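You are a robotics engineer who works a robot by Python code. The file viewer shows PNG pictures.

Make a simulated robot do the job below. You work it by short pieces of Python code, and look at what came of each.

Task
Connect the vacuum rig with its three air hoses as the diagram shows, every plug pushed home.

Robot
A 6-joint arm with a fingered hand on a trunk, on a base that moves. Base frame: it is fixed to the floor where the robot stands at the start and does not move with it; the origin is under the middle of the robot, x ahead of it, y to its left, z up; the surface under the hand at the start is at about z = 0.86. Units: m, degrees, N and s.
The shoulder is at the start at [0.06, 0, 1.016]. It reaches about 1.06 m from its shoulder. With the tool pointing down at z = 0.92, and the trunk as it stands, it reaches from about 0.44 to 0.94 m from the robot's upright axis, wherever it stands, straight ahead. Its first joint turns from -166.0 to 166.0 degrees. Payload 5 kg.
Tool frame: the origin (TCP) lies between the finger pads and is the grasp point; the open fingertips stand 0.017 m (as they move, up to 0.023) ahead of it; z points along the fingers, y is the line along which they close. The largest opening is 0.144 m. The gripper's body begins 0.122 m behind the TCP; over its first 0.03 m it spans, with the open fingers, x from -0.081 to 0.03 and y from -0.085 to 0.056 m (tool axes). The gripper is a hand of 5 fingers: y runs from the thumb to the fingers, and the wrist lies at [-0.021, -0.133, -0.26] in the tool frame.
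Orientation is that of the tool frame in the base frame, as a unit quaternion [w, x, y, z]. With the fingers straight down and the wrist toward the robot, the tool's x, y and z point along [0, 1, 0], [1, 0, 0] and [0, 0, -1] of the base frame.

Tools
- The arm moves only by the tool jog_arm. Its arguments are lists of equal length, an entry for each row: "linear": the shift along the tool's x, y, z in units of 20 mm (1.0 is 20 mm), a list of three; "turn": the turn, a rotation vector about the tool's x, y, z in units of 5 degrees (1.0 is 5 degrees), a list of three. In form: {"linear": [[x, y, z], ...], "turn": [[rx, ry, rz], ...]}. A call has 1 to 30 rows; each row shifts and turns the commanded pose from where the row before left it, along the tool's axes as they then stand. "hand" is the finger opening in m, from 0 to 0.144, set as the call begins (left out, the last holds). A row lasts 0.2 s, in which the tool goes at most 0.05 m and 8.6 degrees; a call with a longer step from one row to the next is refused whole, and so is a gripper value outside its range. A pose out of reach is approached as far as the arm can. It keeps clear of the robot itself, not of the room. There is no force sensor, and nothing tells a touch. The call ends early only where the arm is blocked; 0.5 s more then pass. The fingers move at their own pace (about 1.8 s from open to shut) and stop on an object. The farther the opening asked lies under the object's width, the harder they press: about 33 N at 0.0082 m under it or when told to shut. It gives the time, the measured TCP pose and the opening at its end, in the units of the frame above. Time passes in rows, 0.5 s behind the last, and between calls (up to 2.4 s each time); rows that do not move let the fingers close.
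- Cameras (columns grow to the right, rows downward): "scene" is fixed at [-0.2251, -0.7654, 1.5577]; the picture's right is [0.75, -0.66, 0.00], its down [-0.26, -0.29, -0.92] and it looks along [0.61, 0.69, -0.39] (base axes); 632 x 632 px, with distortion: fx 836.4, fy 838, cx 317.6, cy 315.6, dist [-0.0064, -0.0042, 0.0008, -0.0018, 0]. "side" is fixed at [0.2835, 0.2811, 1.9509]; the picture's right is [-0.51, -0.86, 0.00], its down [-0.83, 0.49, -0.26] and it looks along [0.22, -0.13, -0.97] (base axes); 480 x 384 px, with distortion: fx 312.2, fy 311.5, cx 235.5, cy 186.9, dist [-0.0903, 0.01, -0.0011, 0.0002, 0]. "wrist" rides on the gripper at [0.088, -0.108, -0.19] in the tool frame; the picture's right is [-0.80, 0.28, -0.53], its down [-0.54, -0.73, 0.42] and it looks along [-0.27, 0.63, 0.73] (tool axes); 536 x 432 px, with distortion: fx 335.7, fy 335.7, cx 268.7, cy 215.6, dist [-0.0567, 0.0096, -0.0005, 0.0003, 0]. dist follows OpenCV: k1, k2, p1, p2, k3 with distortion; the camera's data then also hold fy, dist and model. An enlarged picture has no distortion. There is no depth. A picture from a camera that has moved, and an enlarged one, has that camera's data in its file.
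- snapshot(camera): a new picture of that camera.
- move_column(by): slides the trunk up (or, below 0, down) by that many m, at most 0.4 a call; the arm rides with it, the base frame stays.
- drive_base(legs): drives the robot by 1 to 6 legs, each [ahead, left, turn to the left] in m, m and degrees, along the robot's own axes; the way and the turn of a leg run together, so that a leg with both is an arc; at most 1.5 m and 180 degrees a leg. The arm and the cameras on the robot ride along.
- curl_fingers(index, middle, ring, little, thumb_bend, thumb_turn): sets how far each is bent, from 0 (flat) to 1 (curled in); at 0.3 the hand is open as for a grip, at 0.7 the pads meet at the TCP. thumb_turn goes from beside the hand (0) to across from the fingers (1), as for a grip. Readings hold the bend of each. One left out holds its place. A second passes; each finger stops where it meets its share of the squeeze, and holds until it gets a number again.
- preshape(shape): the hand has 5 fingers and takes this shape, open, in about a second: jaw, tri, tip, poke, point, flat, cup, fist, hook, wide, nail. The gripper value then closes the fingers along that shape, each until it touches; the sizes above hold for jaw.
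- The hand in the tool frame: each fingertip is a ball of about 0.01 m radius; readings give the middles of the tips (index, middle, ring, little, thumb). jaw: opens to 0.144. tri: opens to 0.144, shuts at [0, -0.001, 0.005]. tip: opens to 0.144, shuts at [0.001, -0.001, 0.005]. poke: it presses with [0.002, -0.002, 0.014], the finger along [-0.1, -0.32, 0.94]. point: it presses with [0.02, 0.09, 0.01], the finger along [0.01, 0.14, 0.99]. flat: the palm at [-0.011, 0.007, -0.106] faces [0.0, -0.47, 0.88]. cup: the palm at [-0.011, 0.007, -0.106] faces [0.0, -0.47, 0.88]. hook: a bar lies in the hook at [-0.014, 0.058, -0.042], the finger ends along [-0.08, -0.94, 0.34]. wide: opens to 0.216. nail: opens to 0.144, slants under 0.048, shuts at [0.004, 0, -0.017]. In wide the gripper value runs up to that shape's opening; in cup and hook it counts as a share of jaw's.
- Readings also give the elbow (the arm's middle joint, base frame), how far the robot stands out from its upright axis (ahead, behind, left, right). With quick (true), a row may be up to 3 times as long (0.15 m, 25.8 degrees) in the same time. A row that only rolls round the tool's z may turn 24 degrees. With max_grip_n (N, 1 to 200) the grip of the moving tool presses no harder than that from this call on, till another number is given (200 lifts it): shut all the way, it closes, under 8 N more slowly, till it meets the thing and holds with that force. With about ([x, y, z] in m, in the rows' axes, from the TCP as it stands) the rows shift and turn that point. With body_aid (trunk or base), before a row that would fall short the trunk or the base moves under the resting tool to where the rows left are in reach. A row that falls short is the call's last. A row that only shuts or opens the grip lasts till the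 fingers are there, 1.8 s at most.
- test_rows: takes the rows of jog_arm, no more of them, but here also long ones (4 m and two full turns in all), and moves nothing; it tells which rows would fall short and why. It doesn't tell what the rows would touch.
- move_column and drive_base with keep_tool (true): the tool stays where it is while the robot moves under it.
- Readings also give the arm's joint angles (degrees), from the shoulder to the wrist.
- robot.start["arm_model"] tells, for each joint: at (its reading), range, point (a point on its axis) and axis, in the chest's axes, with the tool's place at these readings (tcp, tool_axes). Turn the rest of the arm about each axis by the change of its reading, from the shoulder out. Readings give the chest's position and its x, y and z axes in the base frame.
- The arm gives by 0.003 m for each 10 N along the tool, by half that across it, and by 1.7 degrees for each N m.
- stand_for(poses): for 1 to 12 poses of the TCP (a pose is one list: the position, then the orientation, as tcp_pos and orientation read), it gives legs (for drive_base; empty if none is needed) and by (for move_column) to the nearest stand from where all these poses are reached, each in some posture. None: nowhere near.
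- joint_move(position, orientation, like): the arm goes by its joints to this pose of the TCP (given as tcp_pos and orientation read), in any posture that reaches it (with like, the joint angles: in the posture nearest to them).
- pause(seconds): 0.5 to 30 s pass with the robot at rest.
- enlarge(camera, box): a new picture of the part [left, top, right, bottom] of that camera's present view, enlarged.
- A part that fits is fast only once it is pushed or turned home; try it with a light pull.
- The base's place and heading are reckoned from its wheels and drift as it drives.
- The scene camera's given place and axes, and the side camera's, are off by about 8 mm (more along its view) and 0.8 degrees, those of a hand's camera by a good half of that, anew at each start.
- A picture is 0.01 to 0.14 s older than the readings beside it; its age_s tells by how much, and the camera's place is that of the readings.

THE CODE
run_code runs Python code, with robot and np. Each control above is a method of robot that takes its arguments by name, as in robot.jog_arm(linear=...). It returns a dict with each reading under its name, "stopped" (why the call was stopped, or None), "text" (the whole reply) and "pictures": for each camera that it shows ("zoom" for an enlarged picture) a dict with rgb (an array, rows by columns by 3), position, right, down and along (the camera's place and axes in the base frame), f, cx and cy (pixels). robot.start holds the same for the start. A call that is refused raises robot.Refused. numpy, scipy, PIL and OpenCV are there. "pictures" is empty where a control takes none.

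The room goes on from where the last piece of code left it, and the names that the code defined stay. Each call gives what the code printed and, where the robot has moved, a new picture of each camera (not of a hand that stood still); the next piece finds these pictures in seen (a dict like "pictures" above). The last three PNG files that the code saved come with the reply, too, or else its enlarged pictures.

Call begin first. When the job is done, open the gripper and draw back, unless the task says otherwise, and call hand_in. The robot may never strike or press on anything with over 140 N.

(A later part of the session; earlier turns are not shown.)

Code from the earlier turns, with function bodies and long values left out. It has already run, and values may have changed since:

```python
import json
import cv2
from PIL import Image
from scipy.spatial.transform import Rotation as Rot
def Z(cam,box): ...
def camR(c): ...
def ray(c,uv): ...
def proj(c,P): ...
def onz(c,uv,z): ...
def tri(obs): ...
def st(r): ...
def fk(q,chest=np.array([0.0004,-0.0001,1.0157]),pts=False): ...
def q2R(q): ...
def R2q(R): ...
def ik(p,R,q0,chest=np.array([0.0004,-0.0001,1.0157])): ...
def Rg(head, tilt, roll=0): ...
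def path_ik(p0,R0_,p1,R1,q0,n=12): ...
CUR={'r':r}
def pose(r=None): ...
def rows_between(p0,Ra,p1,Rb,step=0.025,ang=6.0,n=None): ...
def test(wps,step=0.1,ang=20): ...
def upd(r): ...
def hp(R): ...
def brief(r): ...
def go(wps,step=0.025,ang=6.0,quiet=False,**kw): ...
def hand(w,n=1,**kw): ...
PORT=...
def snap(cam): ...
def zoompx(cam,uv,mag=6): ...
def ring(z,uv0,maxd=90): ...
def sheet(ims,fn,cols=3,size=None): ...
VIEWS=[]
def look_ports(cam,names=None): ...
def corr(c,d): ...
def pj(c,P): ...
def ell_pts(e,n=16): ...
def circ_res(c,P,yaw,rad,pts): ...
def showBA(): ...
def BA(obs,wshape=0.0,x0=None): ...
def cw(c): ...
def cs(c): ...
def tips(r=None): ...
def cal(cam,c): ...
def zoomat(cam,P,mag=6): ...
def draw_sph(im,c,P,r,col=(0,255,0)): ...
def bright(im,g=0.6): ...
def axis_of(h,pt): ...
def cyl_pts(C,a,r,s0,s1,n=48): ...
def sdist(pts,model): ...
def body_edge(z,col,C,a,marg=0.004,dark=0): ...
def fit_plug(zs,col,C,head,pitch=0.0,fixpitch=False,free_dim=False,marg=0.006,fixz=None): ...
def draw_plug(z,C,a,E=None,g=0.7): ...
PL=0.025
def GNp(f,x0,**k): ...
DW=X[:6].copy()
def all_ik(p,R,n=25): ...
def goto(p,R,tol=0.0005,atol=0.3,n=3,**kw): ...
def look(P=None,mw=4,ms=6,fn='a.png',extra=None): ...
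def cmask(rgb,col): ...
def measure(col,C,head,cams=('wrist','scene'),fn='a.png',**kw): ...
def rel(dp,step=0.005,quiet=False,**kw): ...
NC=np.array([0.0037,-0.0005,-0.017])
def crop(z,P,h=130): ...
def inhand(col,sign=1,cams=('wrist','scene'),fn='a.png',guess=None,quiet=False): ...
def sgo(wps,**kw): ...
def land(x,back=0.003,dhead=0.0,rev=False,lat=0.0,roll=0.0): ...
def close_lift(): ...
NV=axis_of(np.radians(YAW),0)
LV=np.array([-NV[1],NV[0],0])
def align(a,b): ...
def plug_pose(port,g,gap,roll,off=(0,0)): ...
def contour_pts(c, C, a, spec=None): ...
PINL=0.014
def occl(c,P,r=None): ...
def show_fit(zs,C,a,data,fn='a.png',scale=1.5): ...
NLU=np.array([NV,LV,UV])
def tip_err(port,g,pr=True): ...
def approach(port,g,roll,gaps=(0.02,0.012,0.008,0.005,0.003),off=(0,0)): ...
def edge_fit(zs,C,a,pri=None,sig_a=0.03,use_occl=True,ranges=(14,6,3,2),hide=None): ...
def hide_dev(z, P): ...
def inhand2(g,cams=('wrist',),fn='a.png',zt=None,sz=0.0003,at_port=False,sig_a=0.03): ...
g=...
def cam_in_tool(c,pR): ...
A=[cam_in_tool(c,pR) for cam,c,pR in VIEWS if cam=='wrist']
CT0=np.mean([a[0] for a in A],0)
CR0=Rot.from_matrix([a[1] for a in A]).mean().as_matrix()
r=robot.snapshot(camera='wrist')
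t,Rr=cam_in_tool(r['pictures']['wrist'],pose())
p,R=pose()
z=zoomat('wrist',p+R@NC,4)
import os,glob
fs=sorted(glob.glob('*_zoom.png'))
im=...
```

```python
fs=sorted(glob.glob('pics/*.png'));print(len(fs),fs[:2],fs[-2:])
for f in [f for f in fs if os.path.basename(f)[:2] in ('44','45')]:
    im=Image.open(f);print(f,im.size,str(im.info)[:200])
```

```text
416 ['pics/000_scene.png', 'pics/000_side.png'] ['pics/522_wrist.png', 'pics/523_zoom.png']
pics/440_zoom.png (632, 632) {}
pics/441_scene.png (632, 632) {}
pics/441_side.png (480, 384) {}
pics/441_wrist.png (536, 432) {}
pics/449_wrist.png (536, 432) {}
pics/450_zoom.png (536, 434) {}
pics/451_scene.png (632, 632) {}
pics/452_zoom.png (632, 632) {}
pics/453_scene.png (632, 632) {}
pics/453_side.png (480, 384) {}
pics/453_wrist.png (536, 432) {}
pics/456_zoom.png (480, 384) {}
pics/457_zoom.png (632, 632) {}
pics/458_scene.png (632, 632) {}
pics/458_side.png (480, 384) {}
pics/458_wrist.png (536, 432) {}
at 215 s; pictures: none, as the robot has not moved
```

```python
for f in ['pics/450_zoom.png','pics/452_zoom.png','pics/523_zoom.png']:
    im=Image.open(f);im.load();print(f,im.info,getattr(im,'text',None))
print([f for f in os.listdir('pics') if not f.endswith('.png')][:10])
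```

```text
pics/450_zoom.png {} {}
pics/452_zoom.png {} {}
pics/523_zoom.png {} {}
['298_zoom.json', '482_scene.json', '196_zoom.json', '050_zoom.json', '411_zoom.json', '502_wrist.json', '268_side.json', '291_zoom.json', '302_wrist.json', '066_zoom.json']
at 215 s; pictures: none, as the robot has not moved
```

```python
def loadpic(n):
    d=json.load(open('pics/%s.json'%n));c={k:(np.array(v) if isinstance(v,list) else v) for k,v in d.items()}
    c['rgb']=np.array(Image.open('pics/%s.png'%n).convert('RGB'));return c
print(open('pics/450_zoom.json').read())
def tool_from_cam(c):
    R=camR(c).T@CR0;return np.array(c['position'])-R@CT0,R
zw=loadpic('450_zoom');zsn=loadpic('452_zoom')
p_,R_=tool_from_cam(zw);print(p_,hp(R_))
zs=[cw(zw),cs(zsn)]
def hide_s(z,P):
    if z is zs[1]: return pj(z,P)[:,0]<345
    uv=pj(z,P);return (np.linalg.norm(uv-[255,345],axis=1)<115)
(C,a),sd,data=edge_fit(zs,np.array([0.5014,0.0997,0.8829]),axis_of(np.radians(-57.1),np.radians(1.1)),use_occl=False,hide=hide_s)
print((R_.T@(C-p_))*1000,R_.T@a,sd);show_fit(zs,C,a,data,scale=1.2)
```

```text
{"position": [0.6354, 0.0814, 1.0583], "right": [-0.6395, 0.5486, 0.5386], "down": [0.3608, 0.8328, -0.4199], "along": [-0.6789, -0.0743, -0.7305], "f": 1985.1, "cx": 206.5, "cy": -172.0, "age_s": 0.035}
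[0.4984 0.1046 0.8694] [-60.32  -0.33   0.02]
[  6.0611  -0.2441 -13.5054] [ 0.9979 -0.0644 -0.0002] [0.0001 0.0001 0.0001 0.0058 0.0079]
at 215 s; pictures: a.png
```

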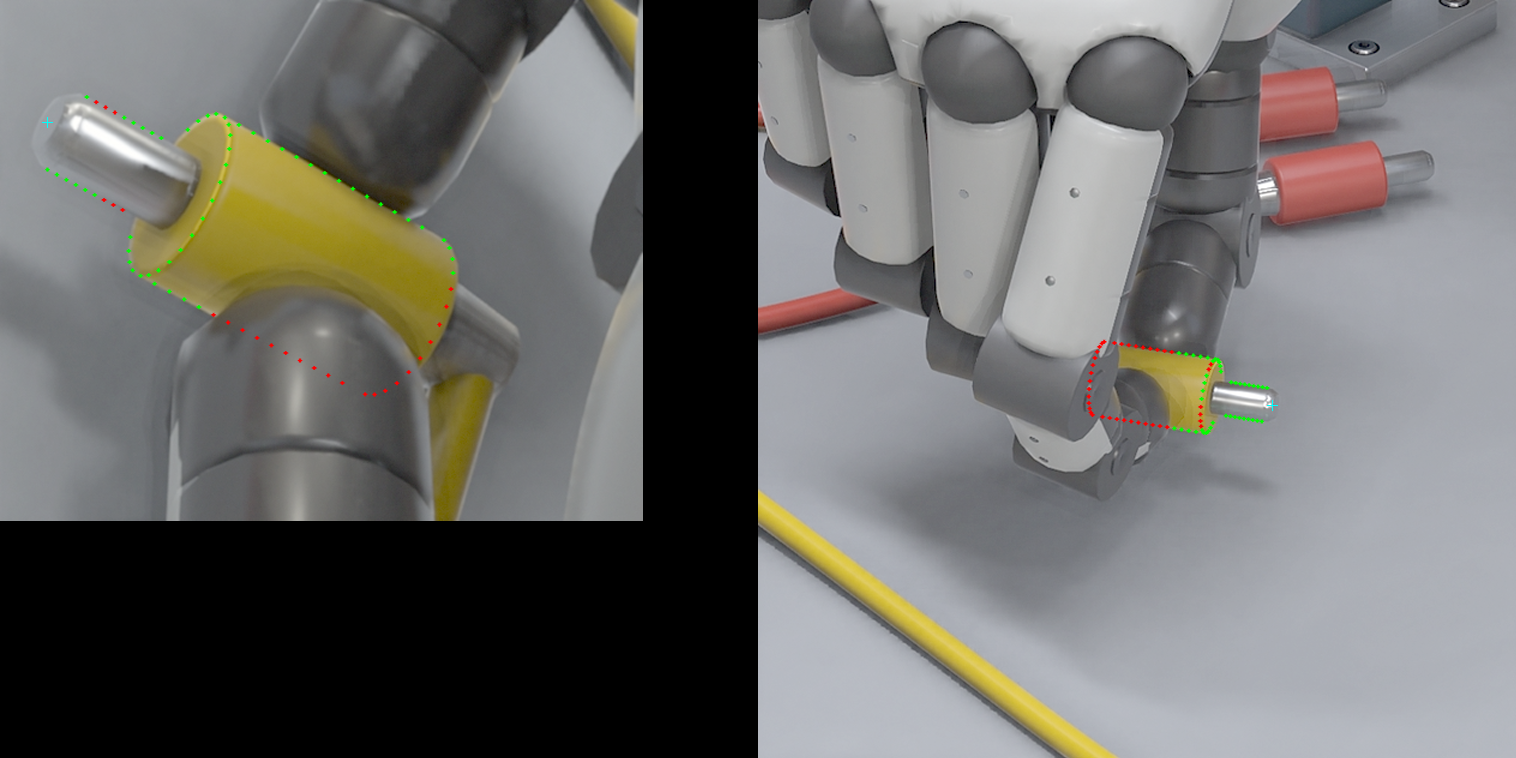

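```python
DIFF=[]
def upd(r):
    c=r['pictures'].get('wrist') if r.get('pictures') else None
    if c is None: c=snap('wrist')
    r['_pose']=tool_from_cam(c);CUR['r']=r
    p,R=r['_pose'];DIFF.append(R.T@(np.array(r['tcp_pos'])-p));return r
def pose(r=None):
    r=r or CUR['r'];p,R=r['_pose'];return p.copy(),R.copy()
upd(CUR['r'])
g=inhand2((np.array([0.0064,-0.0002,-0.0135]),g[1]),zt=-0.0135,at_port=True,fn=None);tip_err('cup',g)
approach('cup',g,20,(0.024,0.021))
g=inhand2(g,zt=-0.0135,at_port=True,fn=None);tip_err('cup',g)
approach('cup',g,20,(0.015,0.010,0.006,0.003))
g2=inhand2(g,zt=-0.0135,at_port=True,fn='a.png',sig_a=0.005);tip_err('cup',g2)
```

```text
C_t [  6.8  -0.9 -13.6] a_t [ 1.    -0.028 -0.004] tip_t [ 33.3  -1.7 -13.7] sd [0.15 0.1  0.31] [0.2 0.5] n [64] fingers mid [  3.6  -2.  -17.3]
  tip n,l,u mm [-27.1  -3.9  -0. ] axis err deg l,u [-3.2 -0.9] w 0.0087
  tip n,l,u mm [-24.1   2.1   0.4] axis err deg l,u [-0.2 -0. ] w 0.0087
  tip n,l,u mm [-22.1   0.3  -1. ] axis err deg l,u [-0.3 -0.1] w 0.0087
C_t [  6.8  -0.9 -13.6] a_t [ 1.    -0.028 -0.002] tip_t [ 33.3  -1.7 -13.6] sd [0.15 0.11 0.32] [0.2 0.5] n [65] fingers mid [  3.6  -2.  -17.3]
  tip n,l,u mm [-22.1   0.3  -1.1] axis err deg l,u [-0.3 -0.3] w 0.0087
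  tip n,l,u mm [-15.2  -0.6  -1.1] axis err deg l,u [0.3 0. ] w 0.0087
  tip n,l,u mm [-9.4 -0.5  1.2] axis err deg l,u [0.2 0.4] w 0.0082
  tip n,l,u mm [-5.4 -0.5 -0.1] axis err deg l,u [-0.2 -0.1] w 0.0082
  tip n,l,u mm [-0.7  0.8 -0.8] axis err deg l,u [-0.3 -0.1] w 0.0082
C_t [  5.8  -1.1 -13.5] a_t [ 1.    -0.028 -0.002] tip_t [ 32.3  -1.8 -13.6] sd [0.21 0.14 0.35] [0.3 0.3] n [17] fingers mid [  2.9  -1.8 -17.4]
  tip n,l,u mm [-1.6  1.  -0.8] axis err deg l,u [-0.3 -0.1] w 0.0082
at 220 s; pictures: scene, wrist, side, a.png
```

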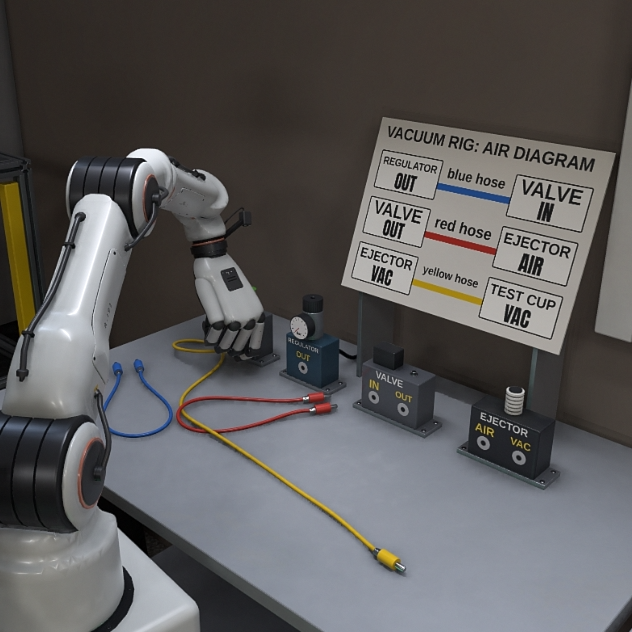

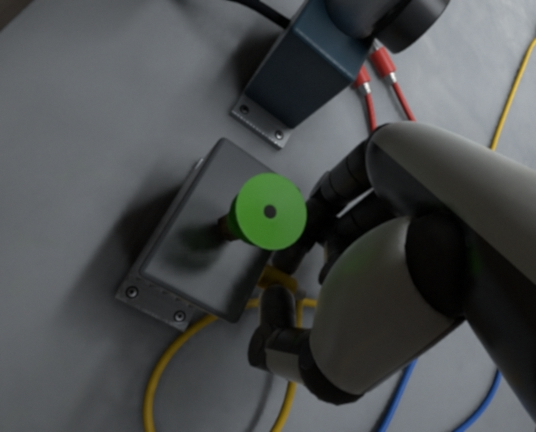

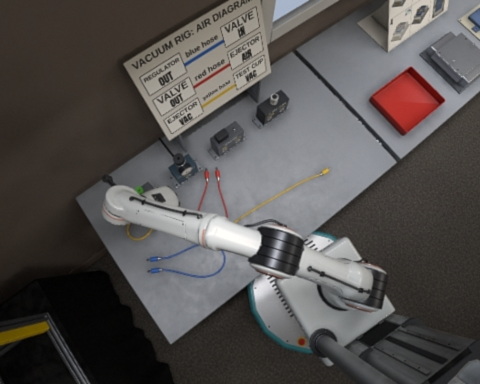

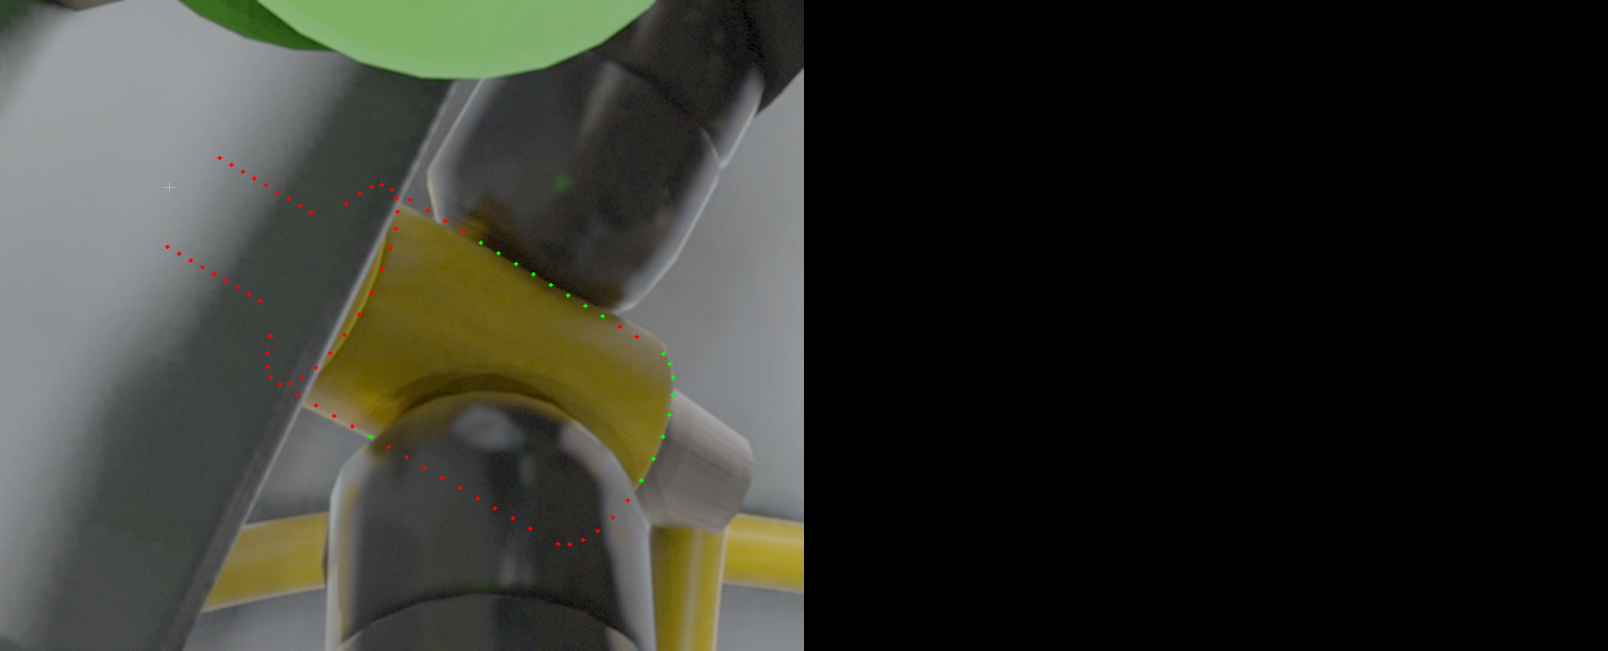

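```python
def hide_dev(z,P):
    o=z['position'];P0=PORT['vin'];no=(o-P0)@NV;nP=(P-P0)@NV
    s=(0.940-P[:,2])/(o[2]-P[:,2]);return ((nP+s*(no-nP))>0.0)|(nP>-0.0005)
g=inhand2(g2,zt=-0.0135,at_port=True,fn='b.png',sig_a=0.05);tip_err('cup',g)
rel(0.003*NV)
g=inhand2(g,zt=-0.0135,at_port=True,fn='a.png',sig_a=0.05);tip_err('cup',g)
```

```text
C_t [  6.1  -1.2 -13.6] a_t [ 0.998 -0.041  0.049] tip_t [ 32.5  -2.3 -12.3] sd [0.21 0.12 0.34] [0.6 0.9] n [30] fingers mid [  2.9  -1.8 -17.4]
  tip n,l,u mm [-1.4  1.9 -1.9] axis err deg l,u [ 1.5 -2.6] w 0.0082
t 220.1 p [0.5926 0.4159 0.8816] h/t/r [ 4.81 -0.86 19.92] w 0.0082 J [-41, 46, 0, 64, -43, 97, 100] chestz 1.0636 
   moved mm [ 1.2 -1.9 -0.9] asked [3.  0.4 0. ] rot [-0.12 -0.01 -0.03] tips_t [0.0039, 0.0135, -0.0164] [0.002, -0.0172, -0.0183]
C_t [  5.9  -1.1 -13.5] a_t [ 0.998 -0.053  0.026] tip_t [ 32.3  -2.5 -12.8] sd [0.22 0.12 0.34] [1.  2.5] n [20] fingers mid [  2.9  -1.8 -17.4]
  tip n,l,u mm [-0.6 -0.1 -2.2] axis err deg l,u [ 1.6 -1.2] w 0.0082
at 220 s; pictures: scene, wrist, side, b.png, a.png
```

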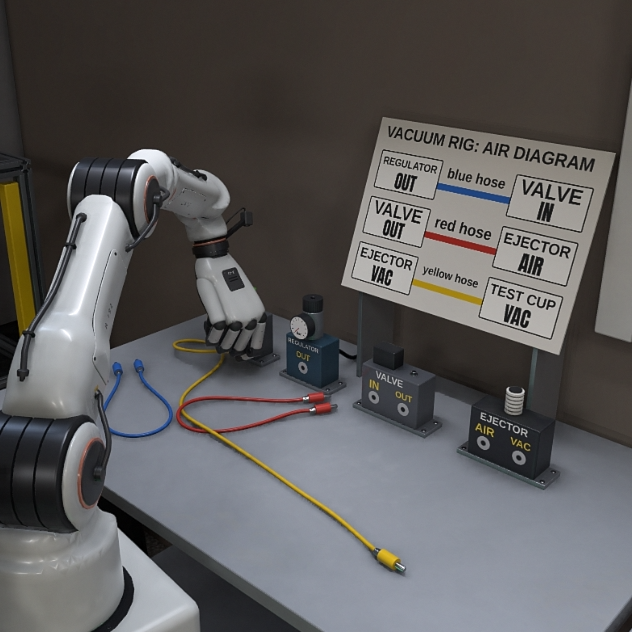

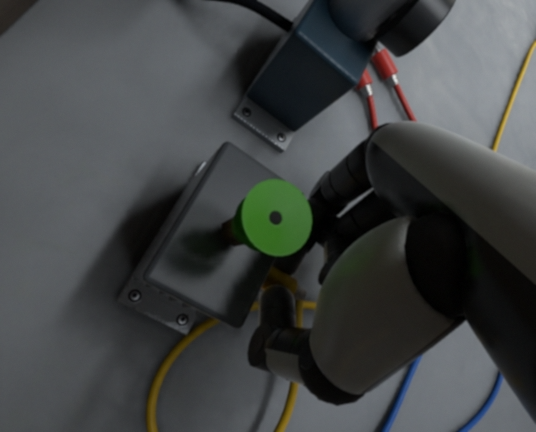

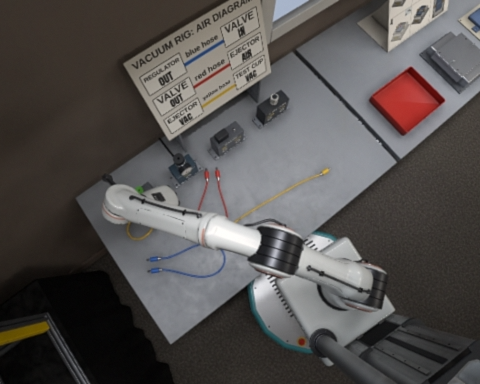

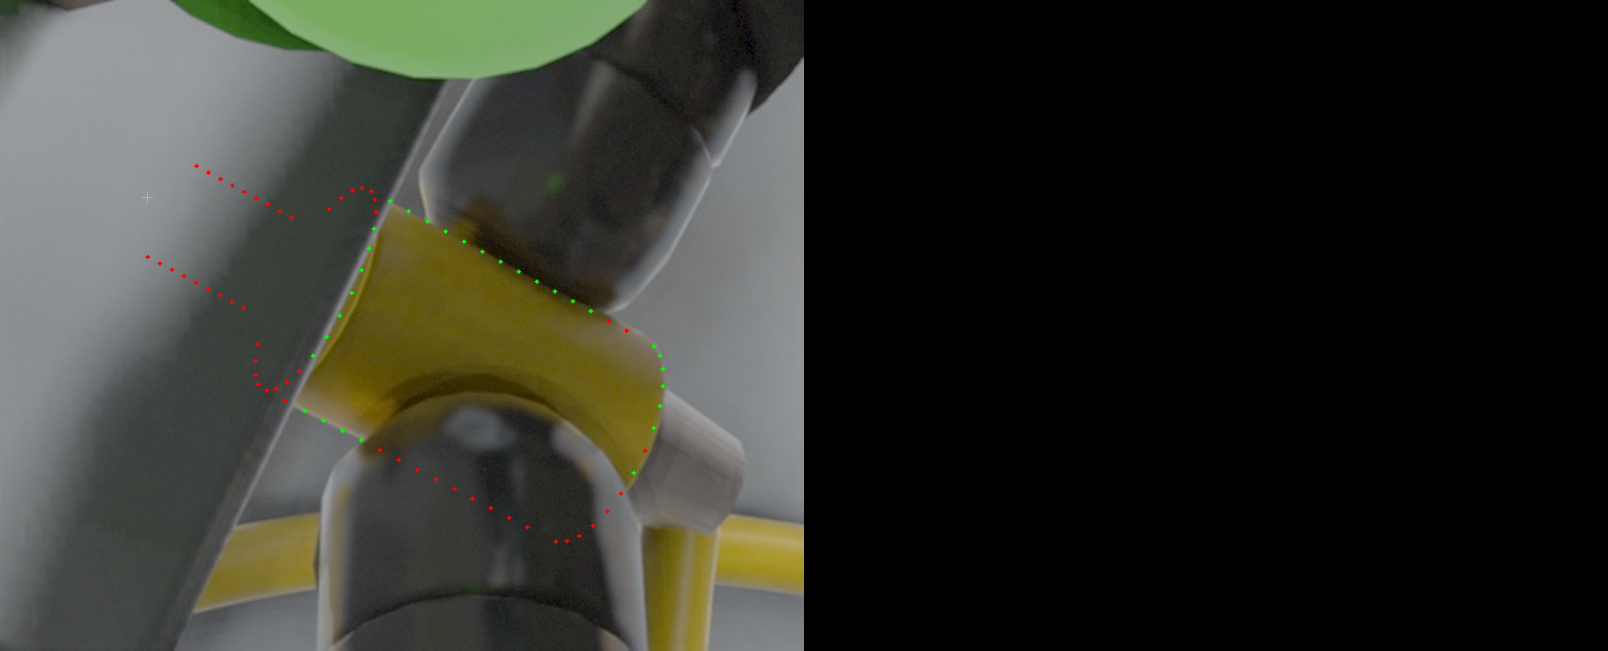

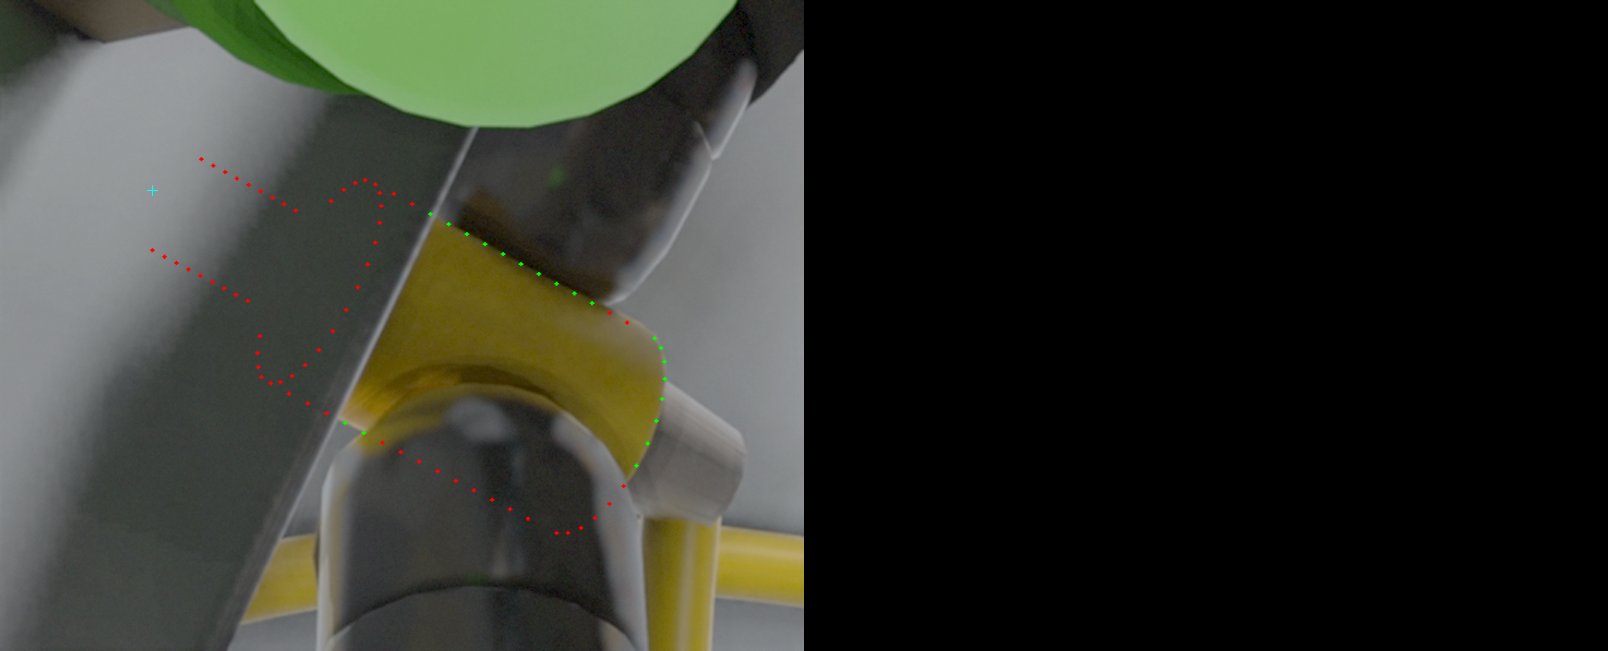

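```python
print('tcp - cam',np.mean(DIFF,0)*1000,np.std(DIFF,0)*1000,len(DIFF))
KF={}
def meas(r):
    c=r['pictures'].get('wrist') if r.get('pictures') else None
    if c is None: c=snap('wrist')
    p1,R1=tool_from_cam(c);p2=np.array(r['tcp_pos'],float);R2=q2R(r['orientation'])
    DIFF.append(R1.T@(p2-p1))
    return (p1+p2)/2,Rot.from_matrix([R1,R2]).mean().as_matrix()
def kf_reset(r):
    p,R=meas(r);KF.update(p=p,R=R,P=0.0006**2,Q=0.12**2,last=p.copy(),lag=np.zeros(3))
def upd(r):
    CUR['r']=r;return r
def pose(r=None): return KF['p'].copy(),KF['R'].copy()
def jog(L,T,contact=False,**kw):
    r=robot.jog_arm(linear=L,turn=T,**kw);CUR['r']=r
    p,R=KF['p'].copy(),KF['R'].copy();dist=0;ang=0
    for l,t in zip(L,T):
        p=p+R@np.array(l)*0.02;R=R@Rot.from_rotvec(np.radians(np.array(t)*5.)).as_matrix();dist+=0.02*np.linalg.norm(l);ang+=5*np.linalg.norm(t)
    pm,Rm=meas(r);fresh=np.linalg.norm(pm-KF['last'])>0.0004;KF['last']=pm.copy();KF['lag']=pm-p
    if r['stopped'] or 'short' in r['text']:
        print(r['text']);kf_reset(r);return r
    if dist+ang>0:
        KF['P']+=0.00012**2+(0.008*dist)**2+(0.00002*ang)**2;KF['Q']+=0.04**2+(0.01*ang)**2+(2*dist)**2
    if fresh and not contact:
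        if np.linalg.norm(pm-p)>0.004: print('   large lag mm',((pm-p)*1000).round(1))
        k=KF['P']/(KF['P']+0.0006**2);p=p+k*(pm-p);KF['P']*=1-k
        k=KF['Q']/(KF['Q']+0.15**2);R=Rot.from_rotvec(k*Rot.from_matrix(Rm@R.T).as_rotvec()).as_matrix()@R;KF['Q']*=1-k
    KF['p']=p;KF['R']=R;return r
def go(wps,step=0.025,ang=6.0,quiet=False,**kw):
    if isinstance(wps,tuple): wps=[wps]
    p,R=pose();L=[];T=[]
    for p1,R1 in wps:
        p1=np.array(p1,float);R1=R if R1 is None else R1
        l,t=rows_between(p,R,p1,R1,step,ang);L+=l;T+=t;p,R=p1,R1
    for i in range(0,len(L),30):
        r=jog(L[i:i+30],T[i:i+30],**kw)
        if r['stopped'] or 'short' in r['text']: break
    if not quiet: brief(r);print('   lag mm',(KF['lag']*1000).round(1))
    return r
def rel(dp,step=0.005,quiet=False,**kw):
    p,R=pose();L,T=rows_between(p,R,p+np.array(dp,float),R,step);r=jog(L,T,**kw)
    if not quiet: print('t',r['t'],'p',pose()[0],'lag n,l,u mm',(NLU@KF['lag']*1000).round(1),'w',r['gripper_width'],'tips_t',r['fingertips'][0],r['fingertips'][4])
    return r
def hand(w,n=1,**kw):
    r=jog([[0,0,0]]*n,[[0,0,0]]*n,hand=w,contact=True,**kw);print('t',r['t'],'w',r['gripper_width'],'tips_t',r['fingertips'][0],r['fingertips'][4],'lag',(KF['lag']*1000).round(1));return r
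def recam(c):
    # put a hand-camera picture at the filtered tool pose, then apply the mount calibration
    p,R=pose();o=dict(c);o['position']=p+R@CT0;o['right'],o['down'],o['along']=CR0@R.T;return corr(o,DW)
def cal(cam,c): return recam(c) if cam=='wrist' else cs(c) if cam=='scene' else c
kf_reset(CUR['r'])
for k in range(7):
    rel(-0.004*NV);tip_err('cup',g)
g=inhand2(g,zt=-0.0135,at_port=True,fn='a.png',sig_a=0.05);tip_err('cup',g)
```

```text
tcp - cam [-0.7206 -0.5252  0.2266] [0.5955 1.386  0.7277] 8
t 220.9 p [0.588  0.4171 0.8827] lag n,l,u mm [0.3 2.8 1.5] w 0.0082 tips_t [0.0039, 0.0135, -0.0164] [0.002, -0.0172, -0.0183]
  tip n,l,u mm [-5.   1.9 -1.1] axis err deg l,u [ 1.9 -1.2] w 0.0082
t 221.6 p [0.5837 0.417  0.8828] lag n,l,u mm [-0.8  1.   0.4] w 0.0082 tips_t [0.0039, 0.0135, -0.0164] [0.002, -0.0172, -0.0183]
  tip n,l,u mm [-9.3  2.3 -1. ] axis err deg l,u [ 2.  -1.3] w 0.0082
t 222.3 p [0.5798 0.4165 0.883 ] lag n,l,u mm [ 0.2 -0.1  0.6] w 0.0082 tips_t [0.0039, 0.0135, -0.0164] [0.002, -0.0172, -0.0183]
  tip n,l,u mm [-13.2   2.3  -0.8] axis err deg l,u [ 2.  -1.2] w 0.0082
t 222.9 p [0.5759 0.416  0.8832] lag n,l,u mm [ 0.2 -0.1  0.9] w 0.0082 tips_t [0.0039, 0.0135, -0.0164] [0.002, -0.0172, -0.0183]
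  tip n,l,u mm [-17.2   2.3  -0.6] axis err deg l,u [ 2.  -1.3] w 0.0082
t 223.6 p [0.5721 0.4155 0.8831] lag n,l,u mm [ 0.9  0.1 -0.4] w 0.0082 tips_t [0.0039, 0.0135, -0.0164] [0.002, -0.0172, -0.0183]
  tip n,l,u mm [-21.    2.3  -0.6] axis err deg l,u [ 2.  -1.3] w 0.0082
t 224.3 p [0.5682 0.4151 0.8832] lag n,l,u mm [ 0.3 -0.   0.2] w 0.0082 tips_t [0.0039, 0.0135, -0.0164] [0.0026, -0.0171, -0.018]
  tip n,l,u mm [-24.9   2.3  -0.6] axis err deg l,u [ 2.1 -1.2] w 0.0082
t 224.9 p [0.5644 0.4147 0.8832] lag n,l,u mm [ 0.7  0.3 -0. ] w 0.0078 tips_t [0.0038, 0.014, -0.0145] [0.0036, -0.0173, -0.0172]
  tip n,l,u mm [-28.8   2.4  -0.6] axis err deg l,u [ 2.1 -1.2] w 0.0078
C_t [  6.6  -1.2 -13.6] a_t [ 0.998 -0.058  0.001] tip_t [ 33.1  -2.7 -13.6] sd [0.15 0.1  0.32] [0.2 0.6] n [65] fingers mid [  3.7  -1.6 -15.8]
  tip n,l,u mm [-28.    2.3   0.1] axis err deg l,u [1.8 0.2] w 0.0078
at 225 s; pictures: scene, wrist, side, a.png
```

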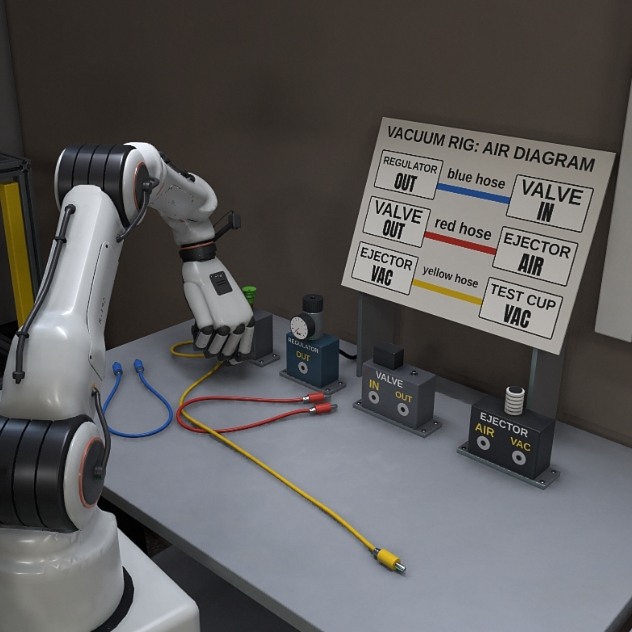

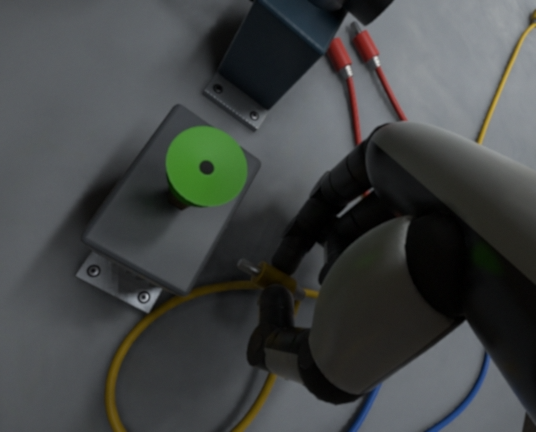

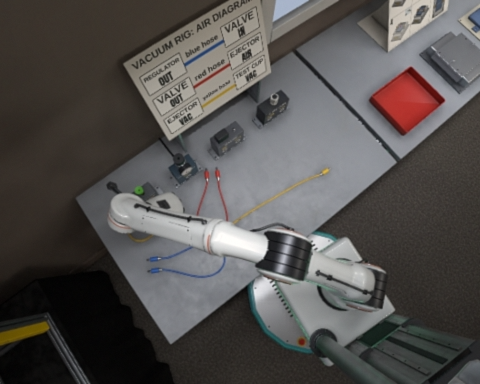

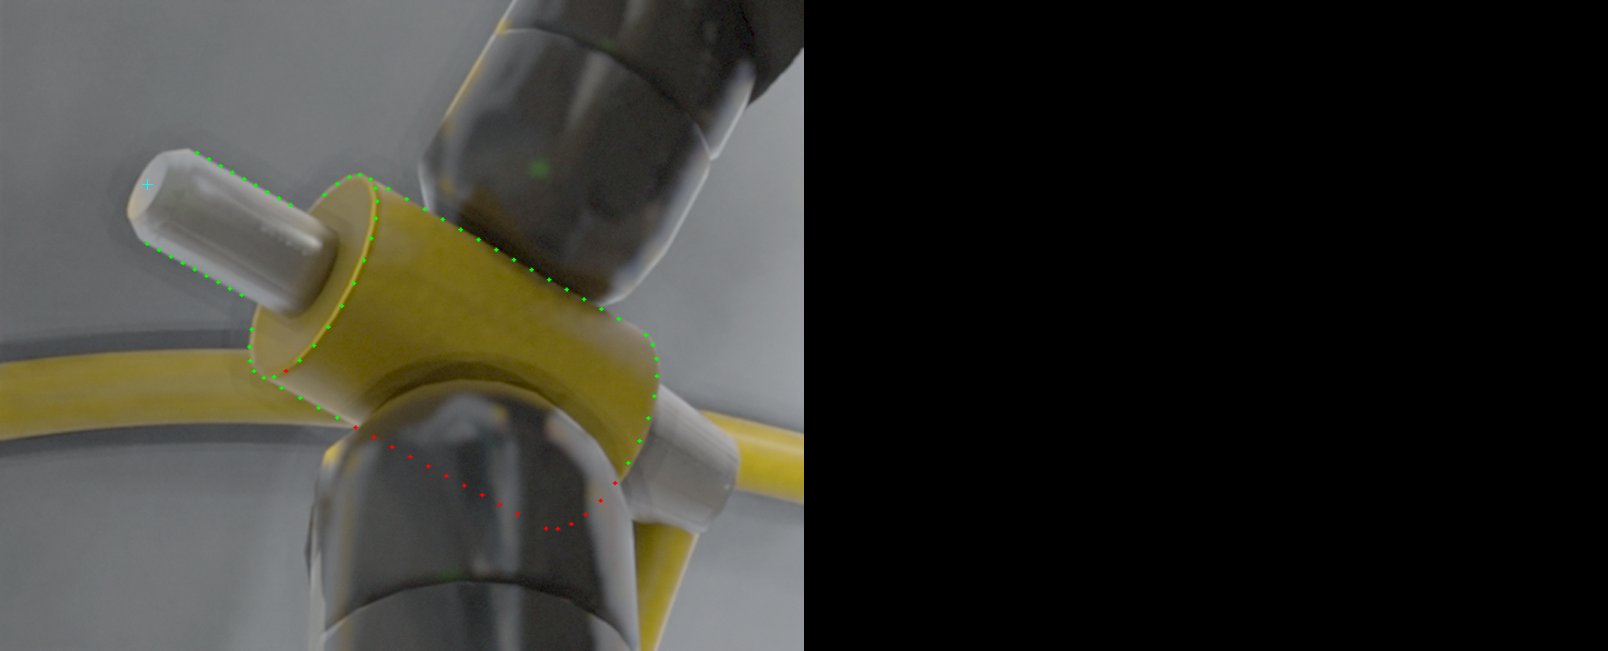

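```python
def inhand2(g,cams=('wrist',),fn='a.png',zt=None,sz=0.0003,at_port=False,sig_a=0.05,fixp=None,quiet=False):
    p,R=pose();C=p+R@g[0];a=R@g[1];zt=g[0][2] if zt is None else zt
    zs=[zoomat(c,C+0.005*a,6) for c in cams]
    def pri(Cc,aa):
        o=[((R.T@(Cc-p))[2]-zt)/sz]
        if fixp is not None: o.append(((R.T@aa)[2]-fixp)/0.004)
        return o
    (C,a),sd,data=edge_fit(zs,C,a,pri=pri,hide=hide_dev if at_port else None,sig_a=sig_a)
    ct=R.T@(C-p);at=R.T@a;ft=np.array(CUR['r']['fingertips'])
    if not quiet: print('C_t',(ct*1000).round(1),'a_t',at.round(3),'tip_t',((ct+at*(PL/2+PINL))*1000).round(1),'sd',(sd[:3]*1000).round(2),np.degrees(sd[3:]).round(1),'n',[int(d[4].sum()) for d in data])
    if fn: show_fit(zs,C,a,data,fn)
    return ct,at
def center(port,g,gap,**kw):
    e,ae=tip_err(port,g,False);return rel(NLU.T@(np.array([-gap,0,0])-e),quiet=True,step=0.004,**kw)
approach('cup',g,20,(0.022,0.016,0.011))
for gap in (0.007,0.004,0.002):
    g=inhand2(g,zt=-0.0135,at_port=True,fn=None,fixp=0.0);tip_err('cup',g)
    center('cup',g,gap)
g=inhand2(g,zt=-0.0135,at_port=True,fn=None,fixp=0.0);tip_err('cup',g)
for k in range(3):
    rel(0.002*NV,contact=True)
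    g2=inhand2(g,zt=-0.0135,at_port=True,fn='a.png',fixp=0.0);tip_err('cup',g2)
```

```text
tip n,l,u mm [-22.   -0.   -0.1] axis err deg l,u [0. 0.] w 0.0078
  tip n,l,u mm [-16.2   0.    0.4] axis err deg l,u [-0. -0.] w 0.0078
  tip n,l,u mm [-11.2  -0.   -0. ] axis err deg l,u [0. 0.] w 0.0078
C_t [  6.7  -1.2 -13.6] a_t [ 0.998 -0.057 -0.   ] tip_t [ 33.1  -2.7 -13.6] sd [0.14 0.1  0.32] [0.3 0.2] n [57]
  tip n,l,u mm [-11.1  -0.1  -0. ] axis err deg l,u [-0.1  0.1] w 0.0078
C_t [  6.6  -1.2 -13.6] a_t [ 0.999 -0.054 -0.   ] tip_t [ 33.1  -2.6 -13.6] sd [0.14 0.1  0.32] [0.4 0.3] n [47]
  tip n,l,u mm [-6.9 -0.1  0.2] axis err deg l,u [-0.2  0. ] w 0.0078
C_t [  6.6  -1.2 -13.6] a_t [ 0.999 -0.051  0.001] tip_t [ 33.   -2.6 -13.6] sd [0.17 0.11 0.33] [0.5 0.3] n [37]
  tip n,l,u mm [-3.9 -0.  -0.4] axis err deg l,u [-0.4 -0.1] w 0.0078
C_t [  6.2  -1.1 -13.5] a_t [ 0.999 -0.052 -0.001] tip_t [ 32.7  -2.5 -13.5] sd [0.18 0.11 0.34] [0.6 0.3] n [28]
  tip n,l,u mm [-2.3 -0.1 -0.2] axis err deg l,u [-0.3  0.1] w 0.0078
t 230.1 p [0.5925 0.4168 0.883 ] lag n,l,u mm [-0.8 -0.7  0.4] w 0.0078 tips_t [0.0038, 0.014, -0.0145] [0.0036, -0.0173, -0.0172]
C_t [  6.3  -1.2 -13.5] a_t [ 0.999 -0.046 -0.   ] tip_t [ 32.8  -2.4 -13.5] sd [0.21 0.12 0.34] [0.8 0.4] n [21]
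  tip n,l,u mm [-0.2 -0.3 -0.3] axis err deg l,u [-0.6 -0.1] w 0.0078
t 230.5 p [0.5945 0.417  0.883 ] lag n,l,u mm [-0.4 -0.6 -0.4] w 0.0078 tips_t [0.0038, 0.014, -0.0145] [0.0036, -0.0173, -0.0172]
C_t [  6.3  -1.2 -13.5] a_t [ 0.999 -0.043 -0.   ] tip_t [ 32.8  -2.3 -13.5] sd [0.21 0.14 0.35] [1.  0.4] n [19]
  tip n,l,u mm [ 1.7 -0.3 -0.3] axis err deg l,u [-0.8 -0.2] w 0.0078
t 231.0 p [0.5964 0.4173 0.883 ] lag n,l,u mm [-0.2 -0.6 -0.1] w 0.0078 tips_t [0.0038, 0.014, -0.0145] [0.0036, -0.0173, -0.0172]
C_t [  6.1  -1.2 -13.5] a_t [ 0.998 -0.055 -0.   ] tip_t [ 32.6  -2.7 -13.5] sd [0.21 0.17 0.35] [1.3 0.5] n [17]
  tip n,l,u mm [ 3.6  0.  -0.1] axis err deg l,u [-0.1  0.1] w 0.0078
at 231 s; pictures: scene, wrist, side, a.png
```

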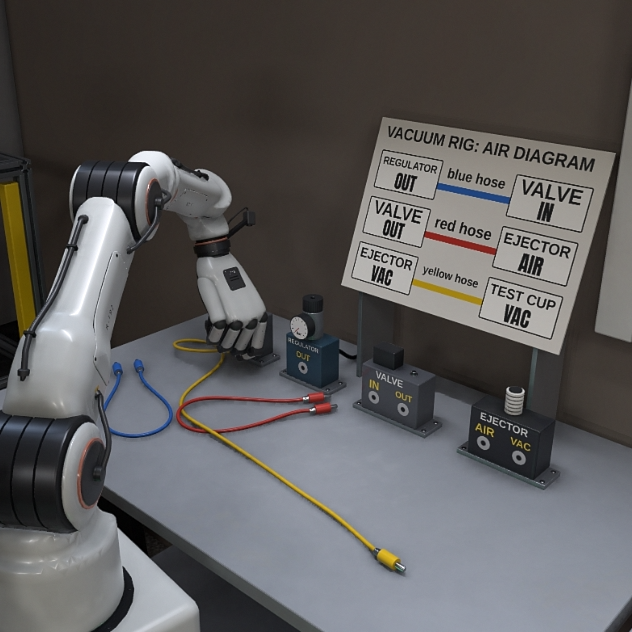

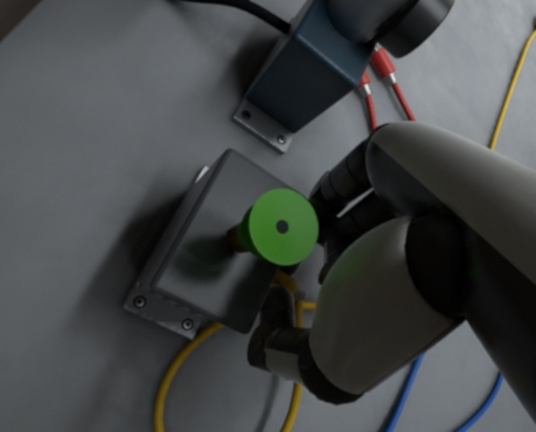

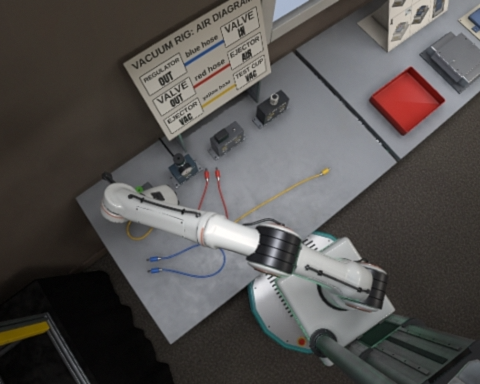

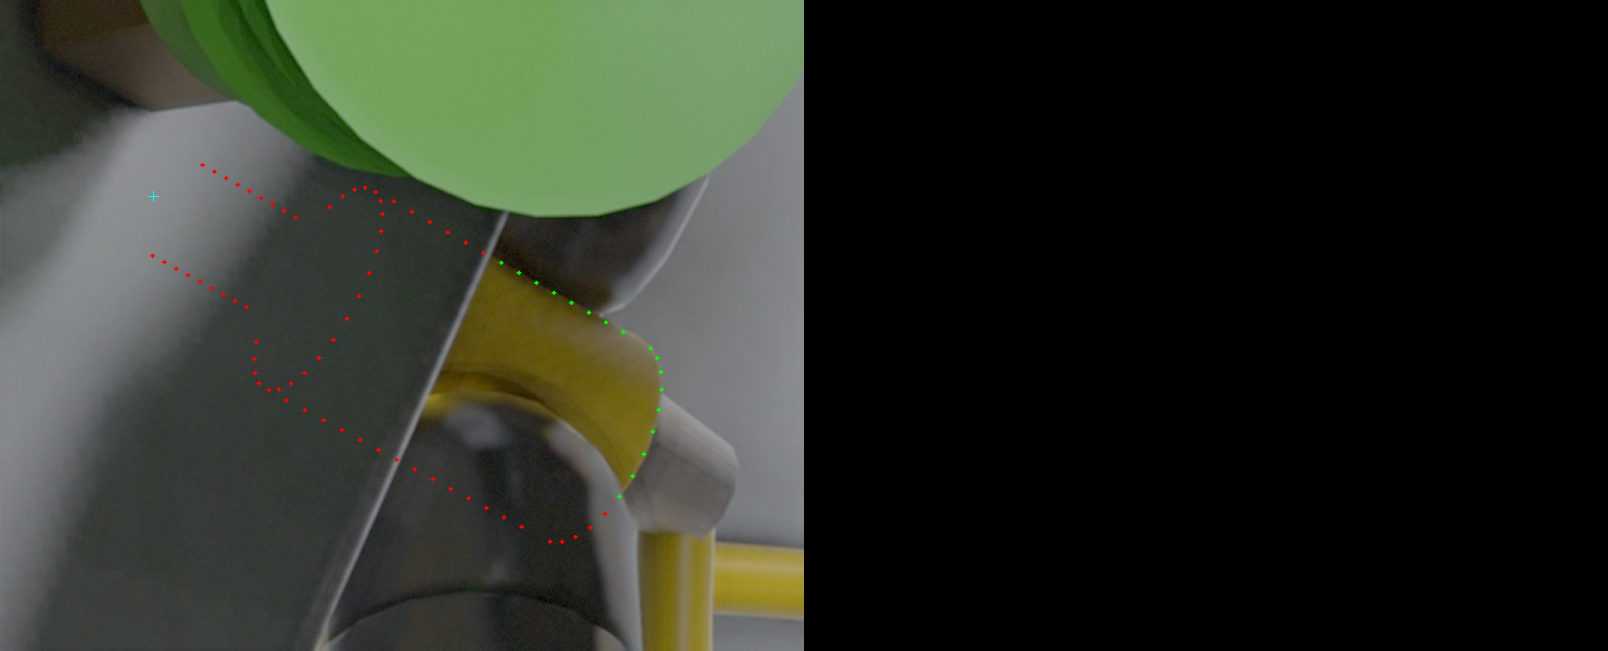

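```python
class Track:
    def __init__(s,uv,z=0.867):
        s.uv=uv;c=cal('wrist',snap('wrist'));s.P=onz(c,uv,z);s.z0=zoompx('wrist',uv,4);s.c0=cal('wrist',s.z0);s.u0=pj(s.c0,s.P)[0]
        s.g0=cv2.cvtColor(s.z0['rgb'],cv2.COLOR_RGB2GRAY).astype(np.float32);s.p0=pose()[0]
    def __call__(s):
        z=zoompx('wrist',s.uv,4);g1=cv2.cvtColor(z['rgb'],cv2.COLOR_RGB2GRAY).astype(np.float32)
        u=np.round(s.u0).astype(int);h=28;t=s.g0[u[1]-h:u[1]+h+1,u[0]-h:u[0]+h+1]
        c=cal('wrist',z);pr=pj(c,s.P)[0];m=cv2.matchTemplate(g1,t,cv2.TM_CCOEFF_NORMED)
        yy,xx=np.mgrid[:m.shape[0],:m.shape[1]];m=np.where(np.hypot(xx+h-pr[0],yy+h-pr[1])<60,m,-1)
        y,x=np.unravel_index(m.argmax(),m.shape);got=np.array([x+h,y+h])+(s.u0-u)
        J=np.c_[(pj(c,s.P-0.001*NV)[0]-pr),(pj(c,s.P-0.001*LV)[0]-pr)]
        return np.linalg.solve(J,got-pr),m.max()   # real minus commanded position, mm along n and l
tr=Track((139,302))
g=g2
for k in range(4):
    rel(0.002*NV,contact=True,quiet=True)
    d,q=tr();g2=inhand2(g,zt=-0.0135,at_port=True,fn='a.png',fixp=0.0,sig_a=0.005);e,_=tip_err('cup',g2,False)
    print('   cmd tip',(e*1000).round(1),'seen lag n,l',d.round(1),round(float(q),2),'read lag',(NLU@KF['lag']*1000).round(1),'depth',round(e[0]*1000+d[0],1),CUR['r']['fingertips'][0],CUR['r']['fingertips'][4])
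```

```text
C_t [  5.7  -1.2 -13.5] a_t [ 0.998 -0.056 -0.   ] tip_t [ 32.2  -2.6 -13.5] sd [0.22 0.14 0.35] [0.3 0.2] n [15]
   cmd tip [ 5.2 -0.  -0.2] seen lag n,l [-0.3 -0.6] 0.99 read lag [-0.7 -0.7  0.4] depth 4.9 [0.0038, 0.014, -0.0145] [0.0021, -0.0174, -0.0186]
C_t [  5.9  -1.  -13.5] a_t [ 0.998 -0.056 -0.   ] tip_t [ 32.4  -2.5 -13.5] sd [0.22 0.16 0.35] [0.3 0.2] n [13]
   cmd tip [ 7.3 -0.2 -0.2] seen lag n,l [ 0.4 -0.6] 0.99 read lag [-0.1 -1.2  0.3] depth 7.7 [0.0038, 0.014, -0.0145] [0.0021, -0.0174, -0.0186]
C_t [  5.8  -0.9 -13.5] a_t [ 0.998 -0.056 -0.   ] tip_t [ 32.2  -2.4 -13.5] sd [0.22 0.15 0.35] [0.3 0.2] n [13]
   cmd tip [ 9.2 -0.3 -0.2] seen lag n,l [-0.6  0. ] 0.99 read lag [-0.9 -0.5  0.4] depth 8.6 [0.005, 0.0142, -0.0148] [0.0021, -0.0174, -0.0186]
C_t [  5.3  -0.9 -13.5] a_t [ 0.998 -0.056 -0.   ] tip_t [ 31.8  -2.4 -13.5] sd [0.23 0.18 0.35] [0.3 0.2] n [12]
   cmd tip [10.7 -0.2 -0.2] seen lag n,l [-1.5 -0. ] 0.99 read lag [-1.7  0.   0.4] depth 9.2 [0.005, 0.0142, -0.0148] [0.0021, -0.0174, -0.0186]
at 234 s; pictures: scene, wrist, side, a.png
```

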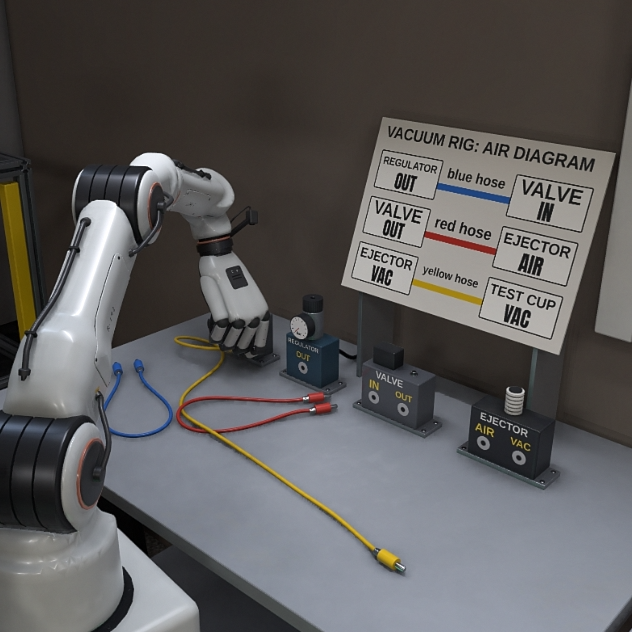

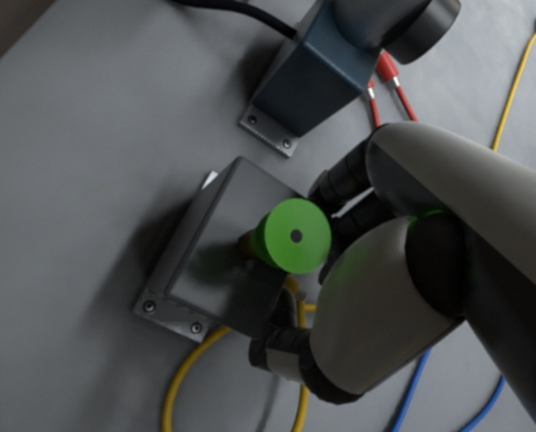

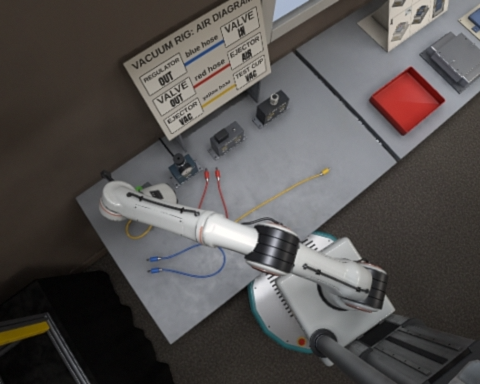

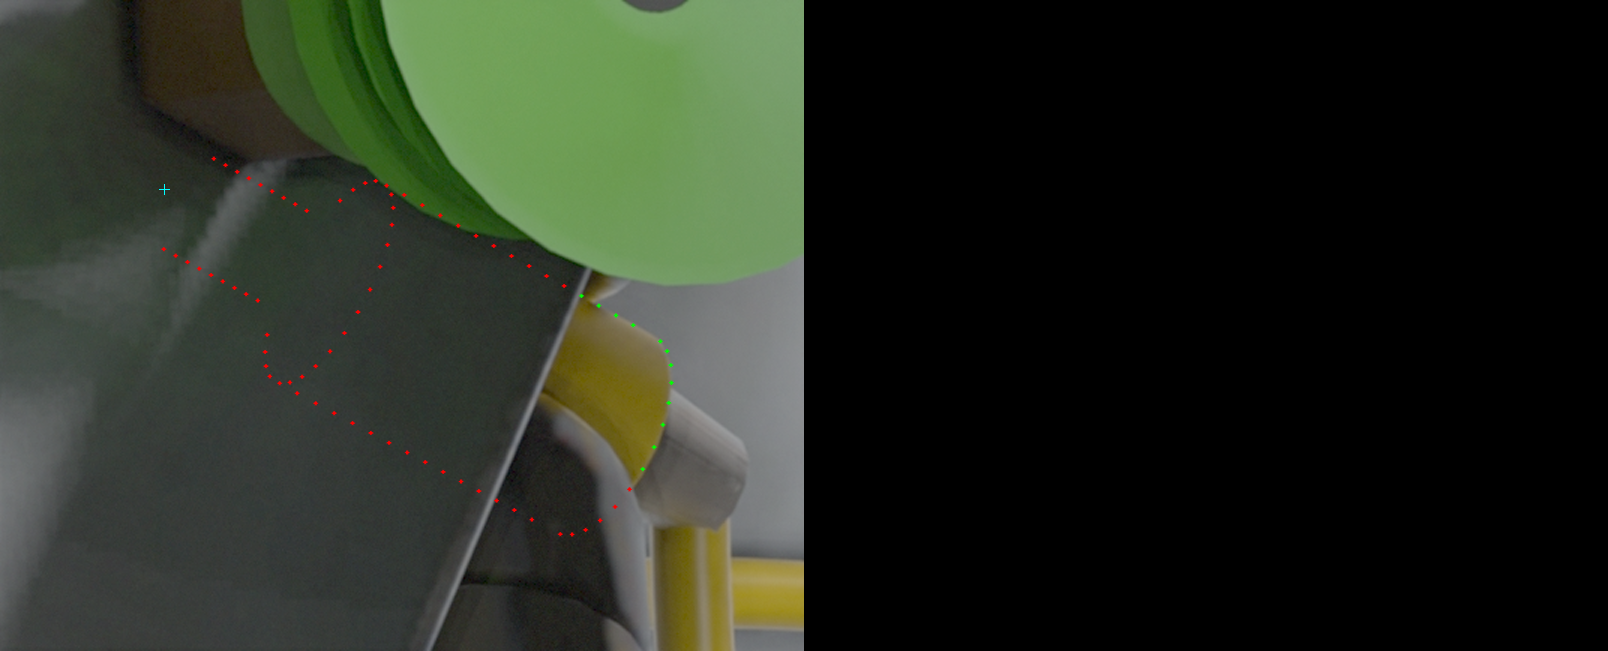

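```python
def push(port,tr,g,step=0.0015,fn='a.png'):
    rel(step*NV,contact=True,quiet=True)
    d,q=tr();g2=inhand2(g,zt=g[0][2],at_port=True,fn=fn,fixp=g[1][2],sig_a=0.005,quiet=True);e,_=tip_err(port,g2,False)
    print('   C_t',(g2[0]*1000).round(1),'cmd',(e*1000).round(1),'seen lag',d.round(1),round(float(q),2),'read lag',(NLU@KF['lag']*1000).round(1),'DEPTH',round(e[0]*1000+d[0],1),'w',CUR['r']['gripper_width'])
    return g2,e[0]*1000+d[0],d[0]
hand(0.0,n=3,max_grip_n=25)
g=g2
for k in range(5):
    g,dep,lag=push('cup',tr,g)
    if lag<-5 or dep>13.8: break
```

```text
t 234.3 w 0.0074 tips_t [0.009, 0.0134, -0.0157] [0.0031, -0.0154, -0.0178] lag [-2.9 -0.7  0. ]
   C_t [  6.3  -1.  -13.5] cmd [13.2 -0.2 -0.2] seen lag [-3.1 -0.6] 0.99 read lag [-4.1 -0.   0.6] DEPTH 10.2 w 0.0072
   C_t [  5.9  -1.  -13.5] cmd [14.3 -0.2 -0.2] seen lag [-4.1 -0.4] 0.99 read lag [-5.7  0.2  0.5] DEPTH 10.2 w 0.0074
   C_t [  5.6  -1.1 -13.6] cmd [15.5 -0.  -0.1] seen lag [-5.2 -0.5] 0.99 read lag [-5.7 -0.1  0.3] DEPTH 10.3 w 0.0074
at 236 s; pictures: scene, wrist, side, a.png
```

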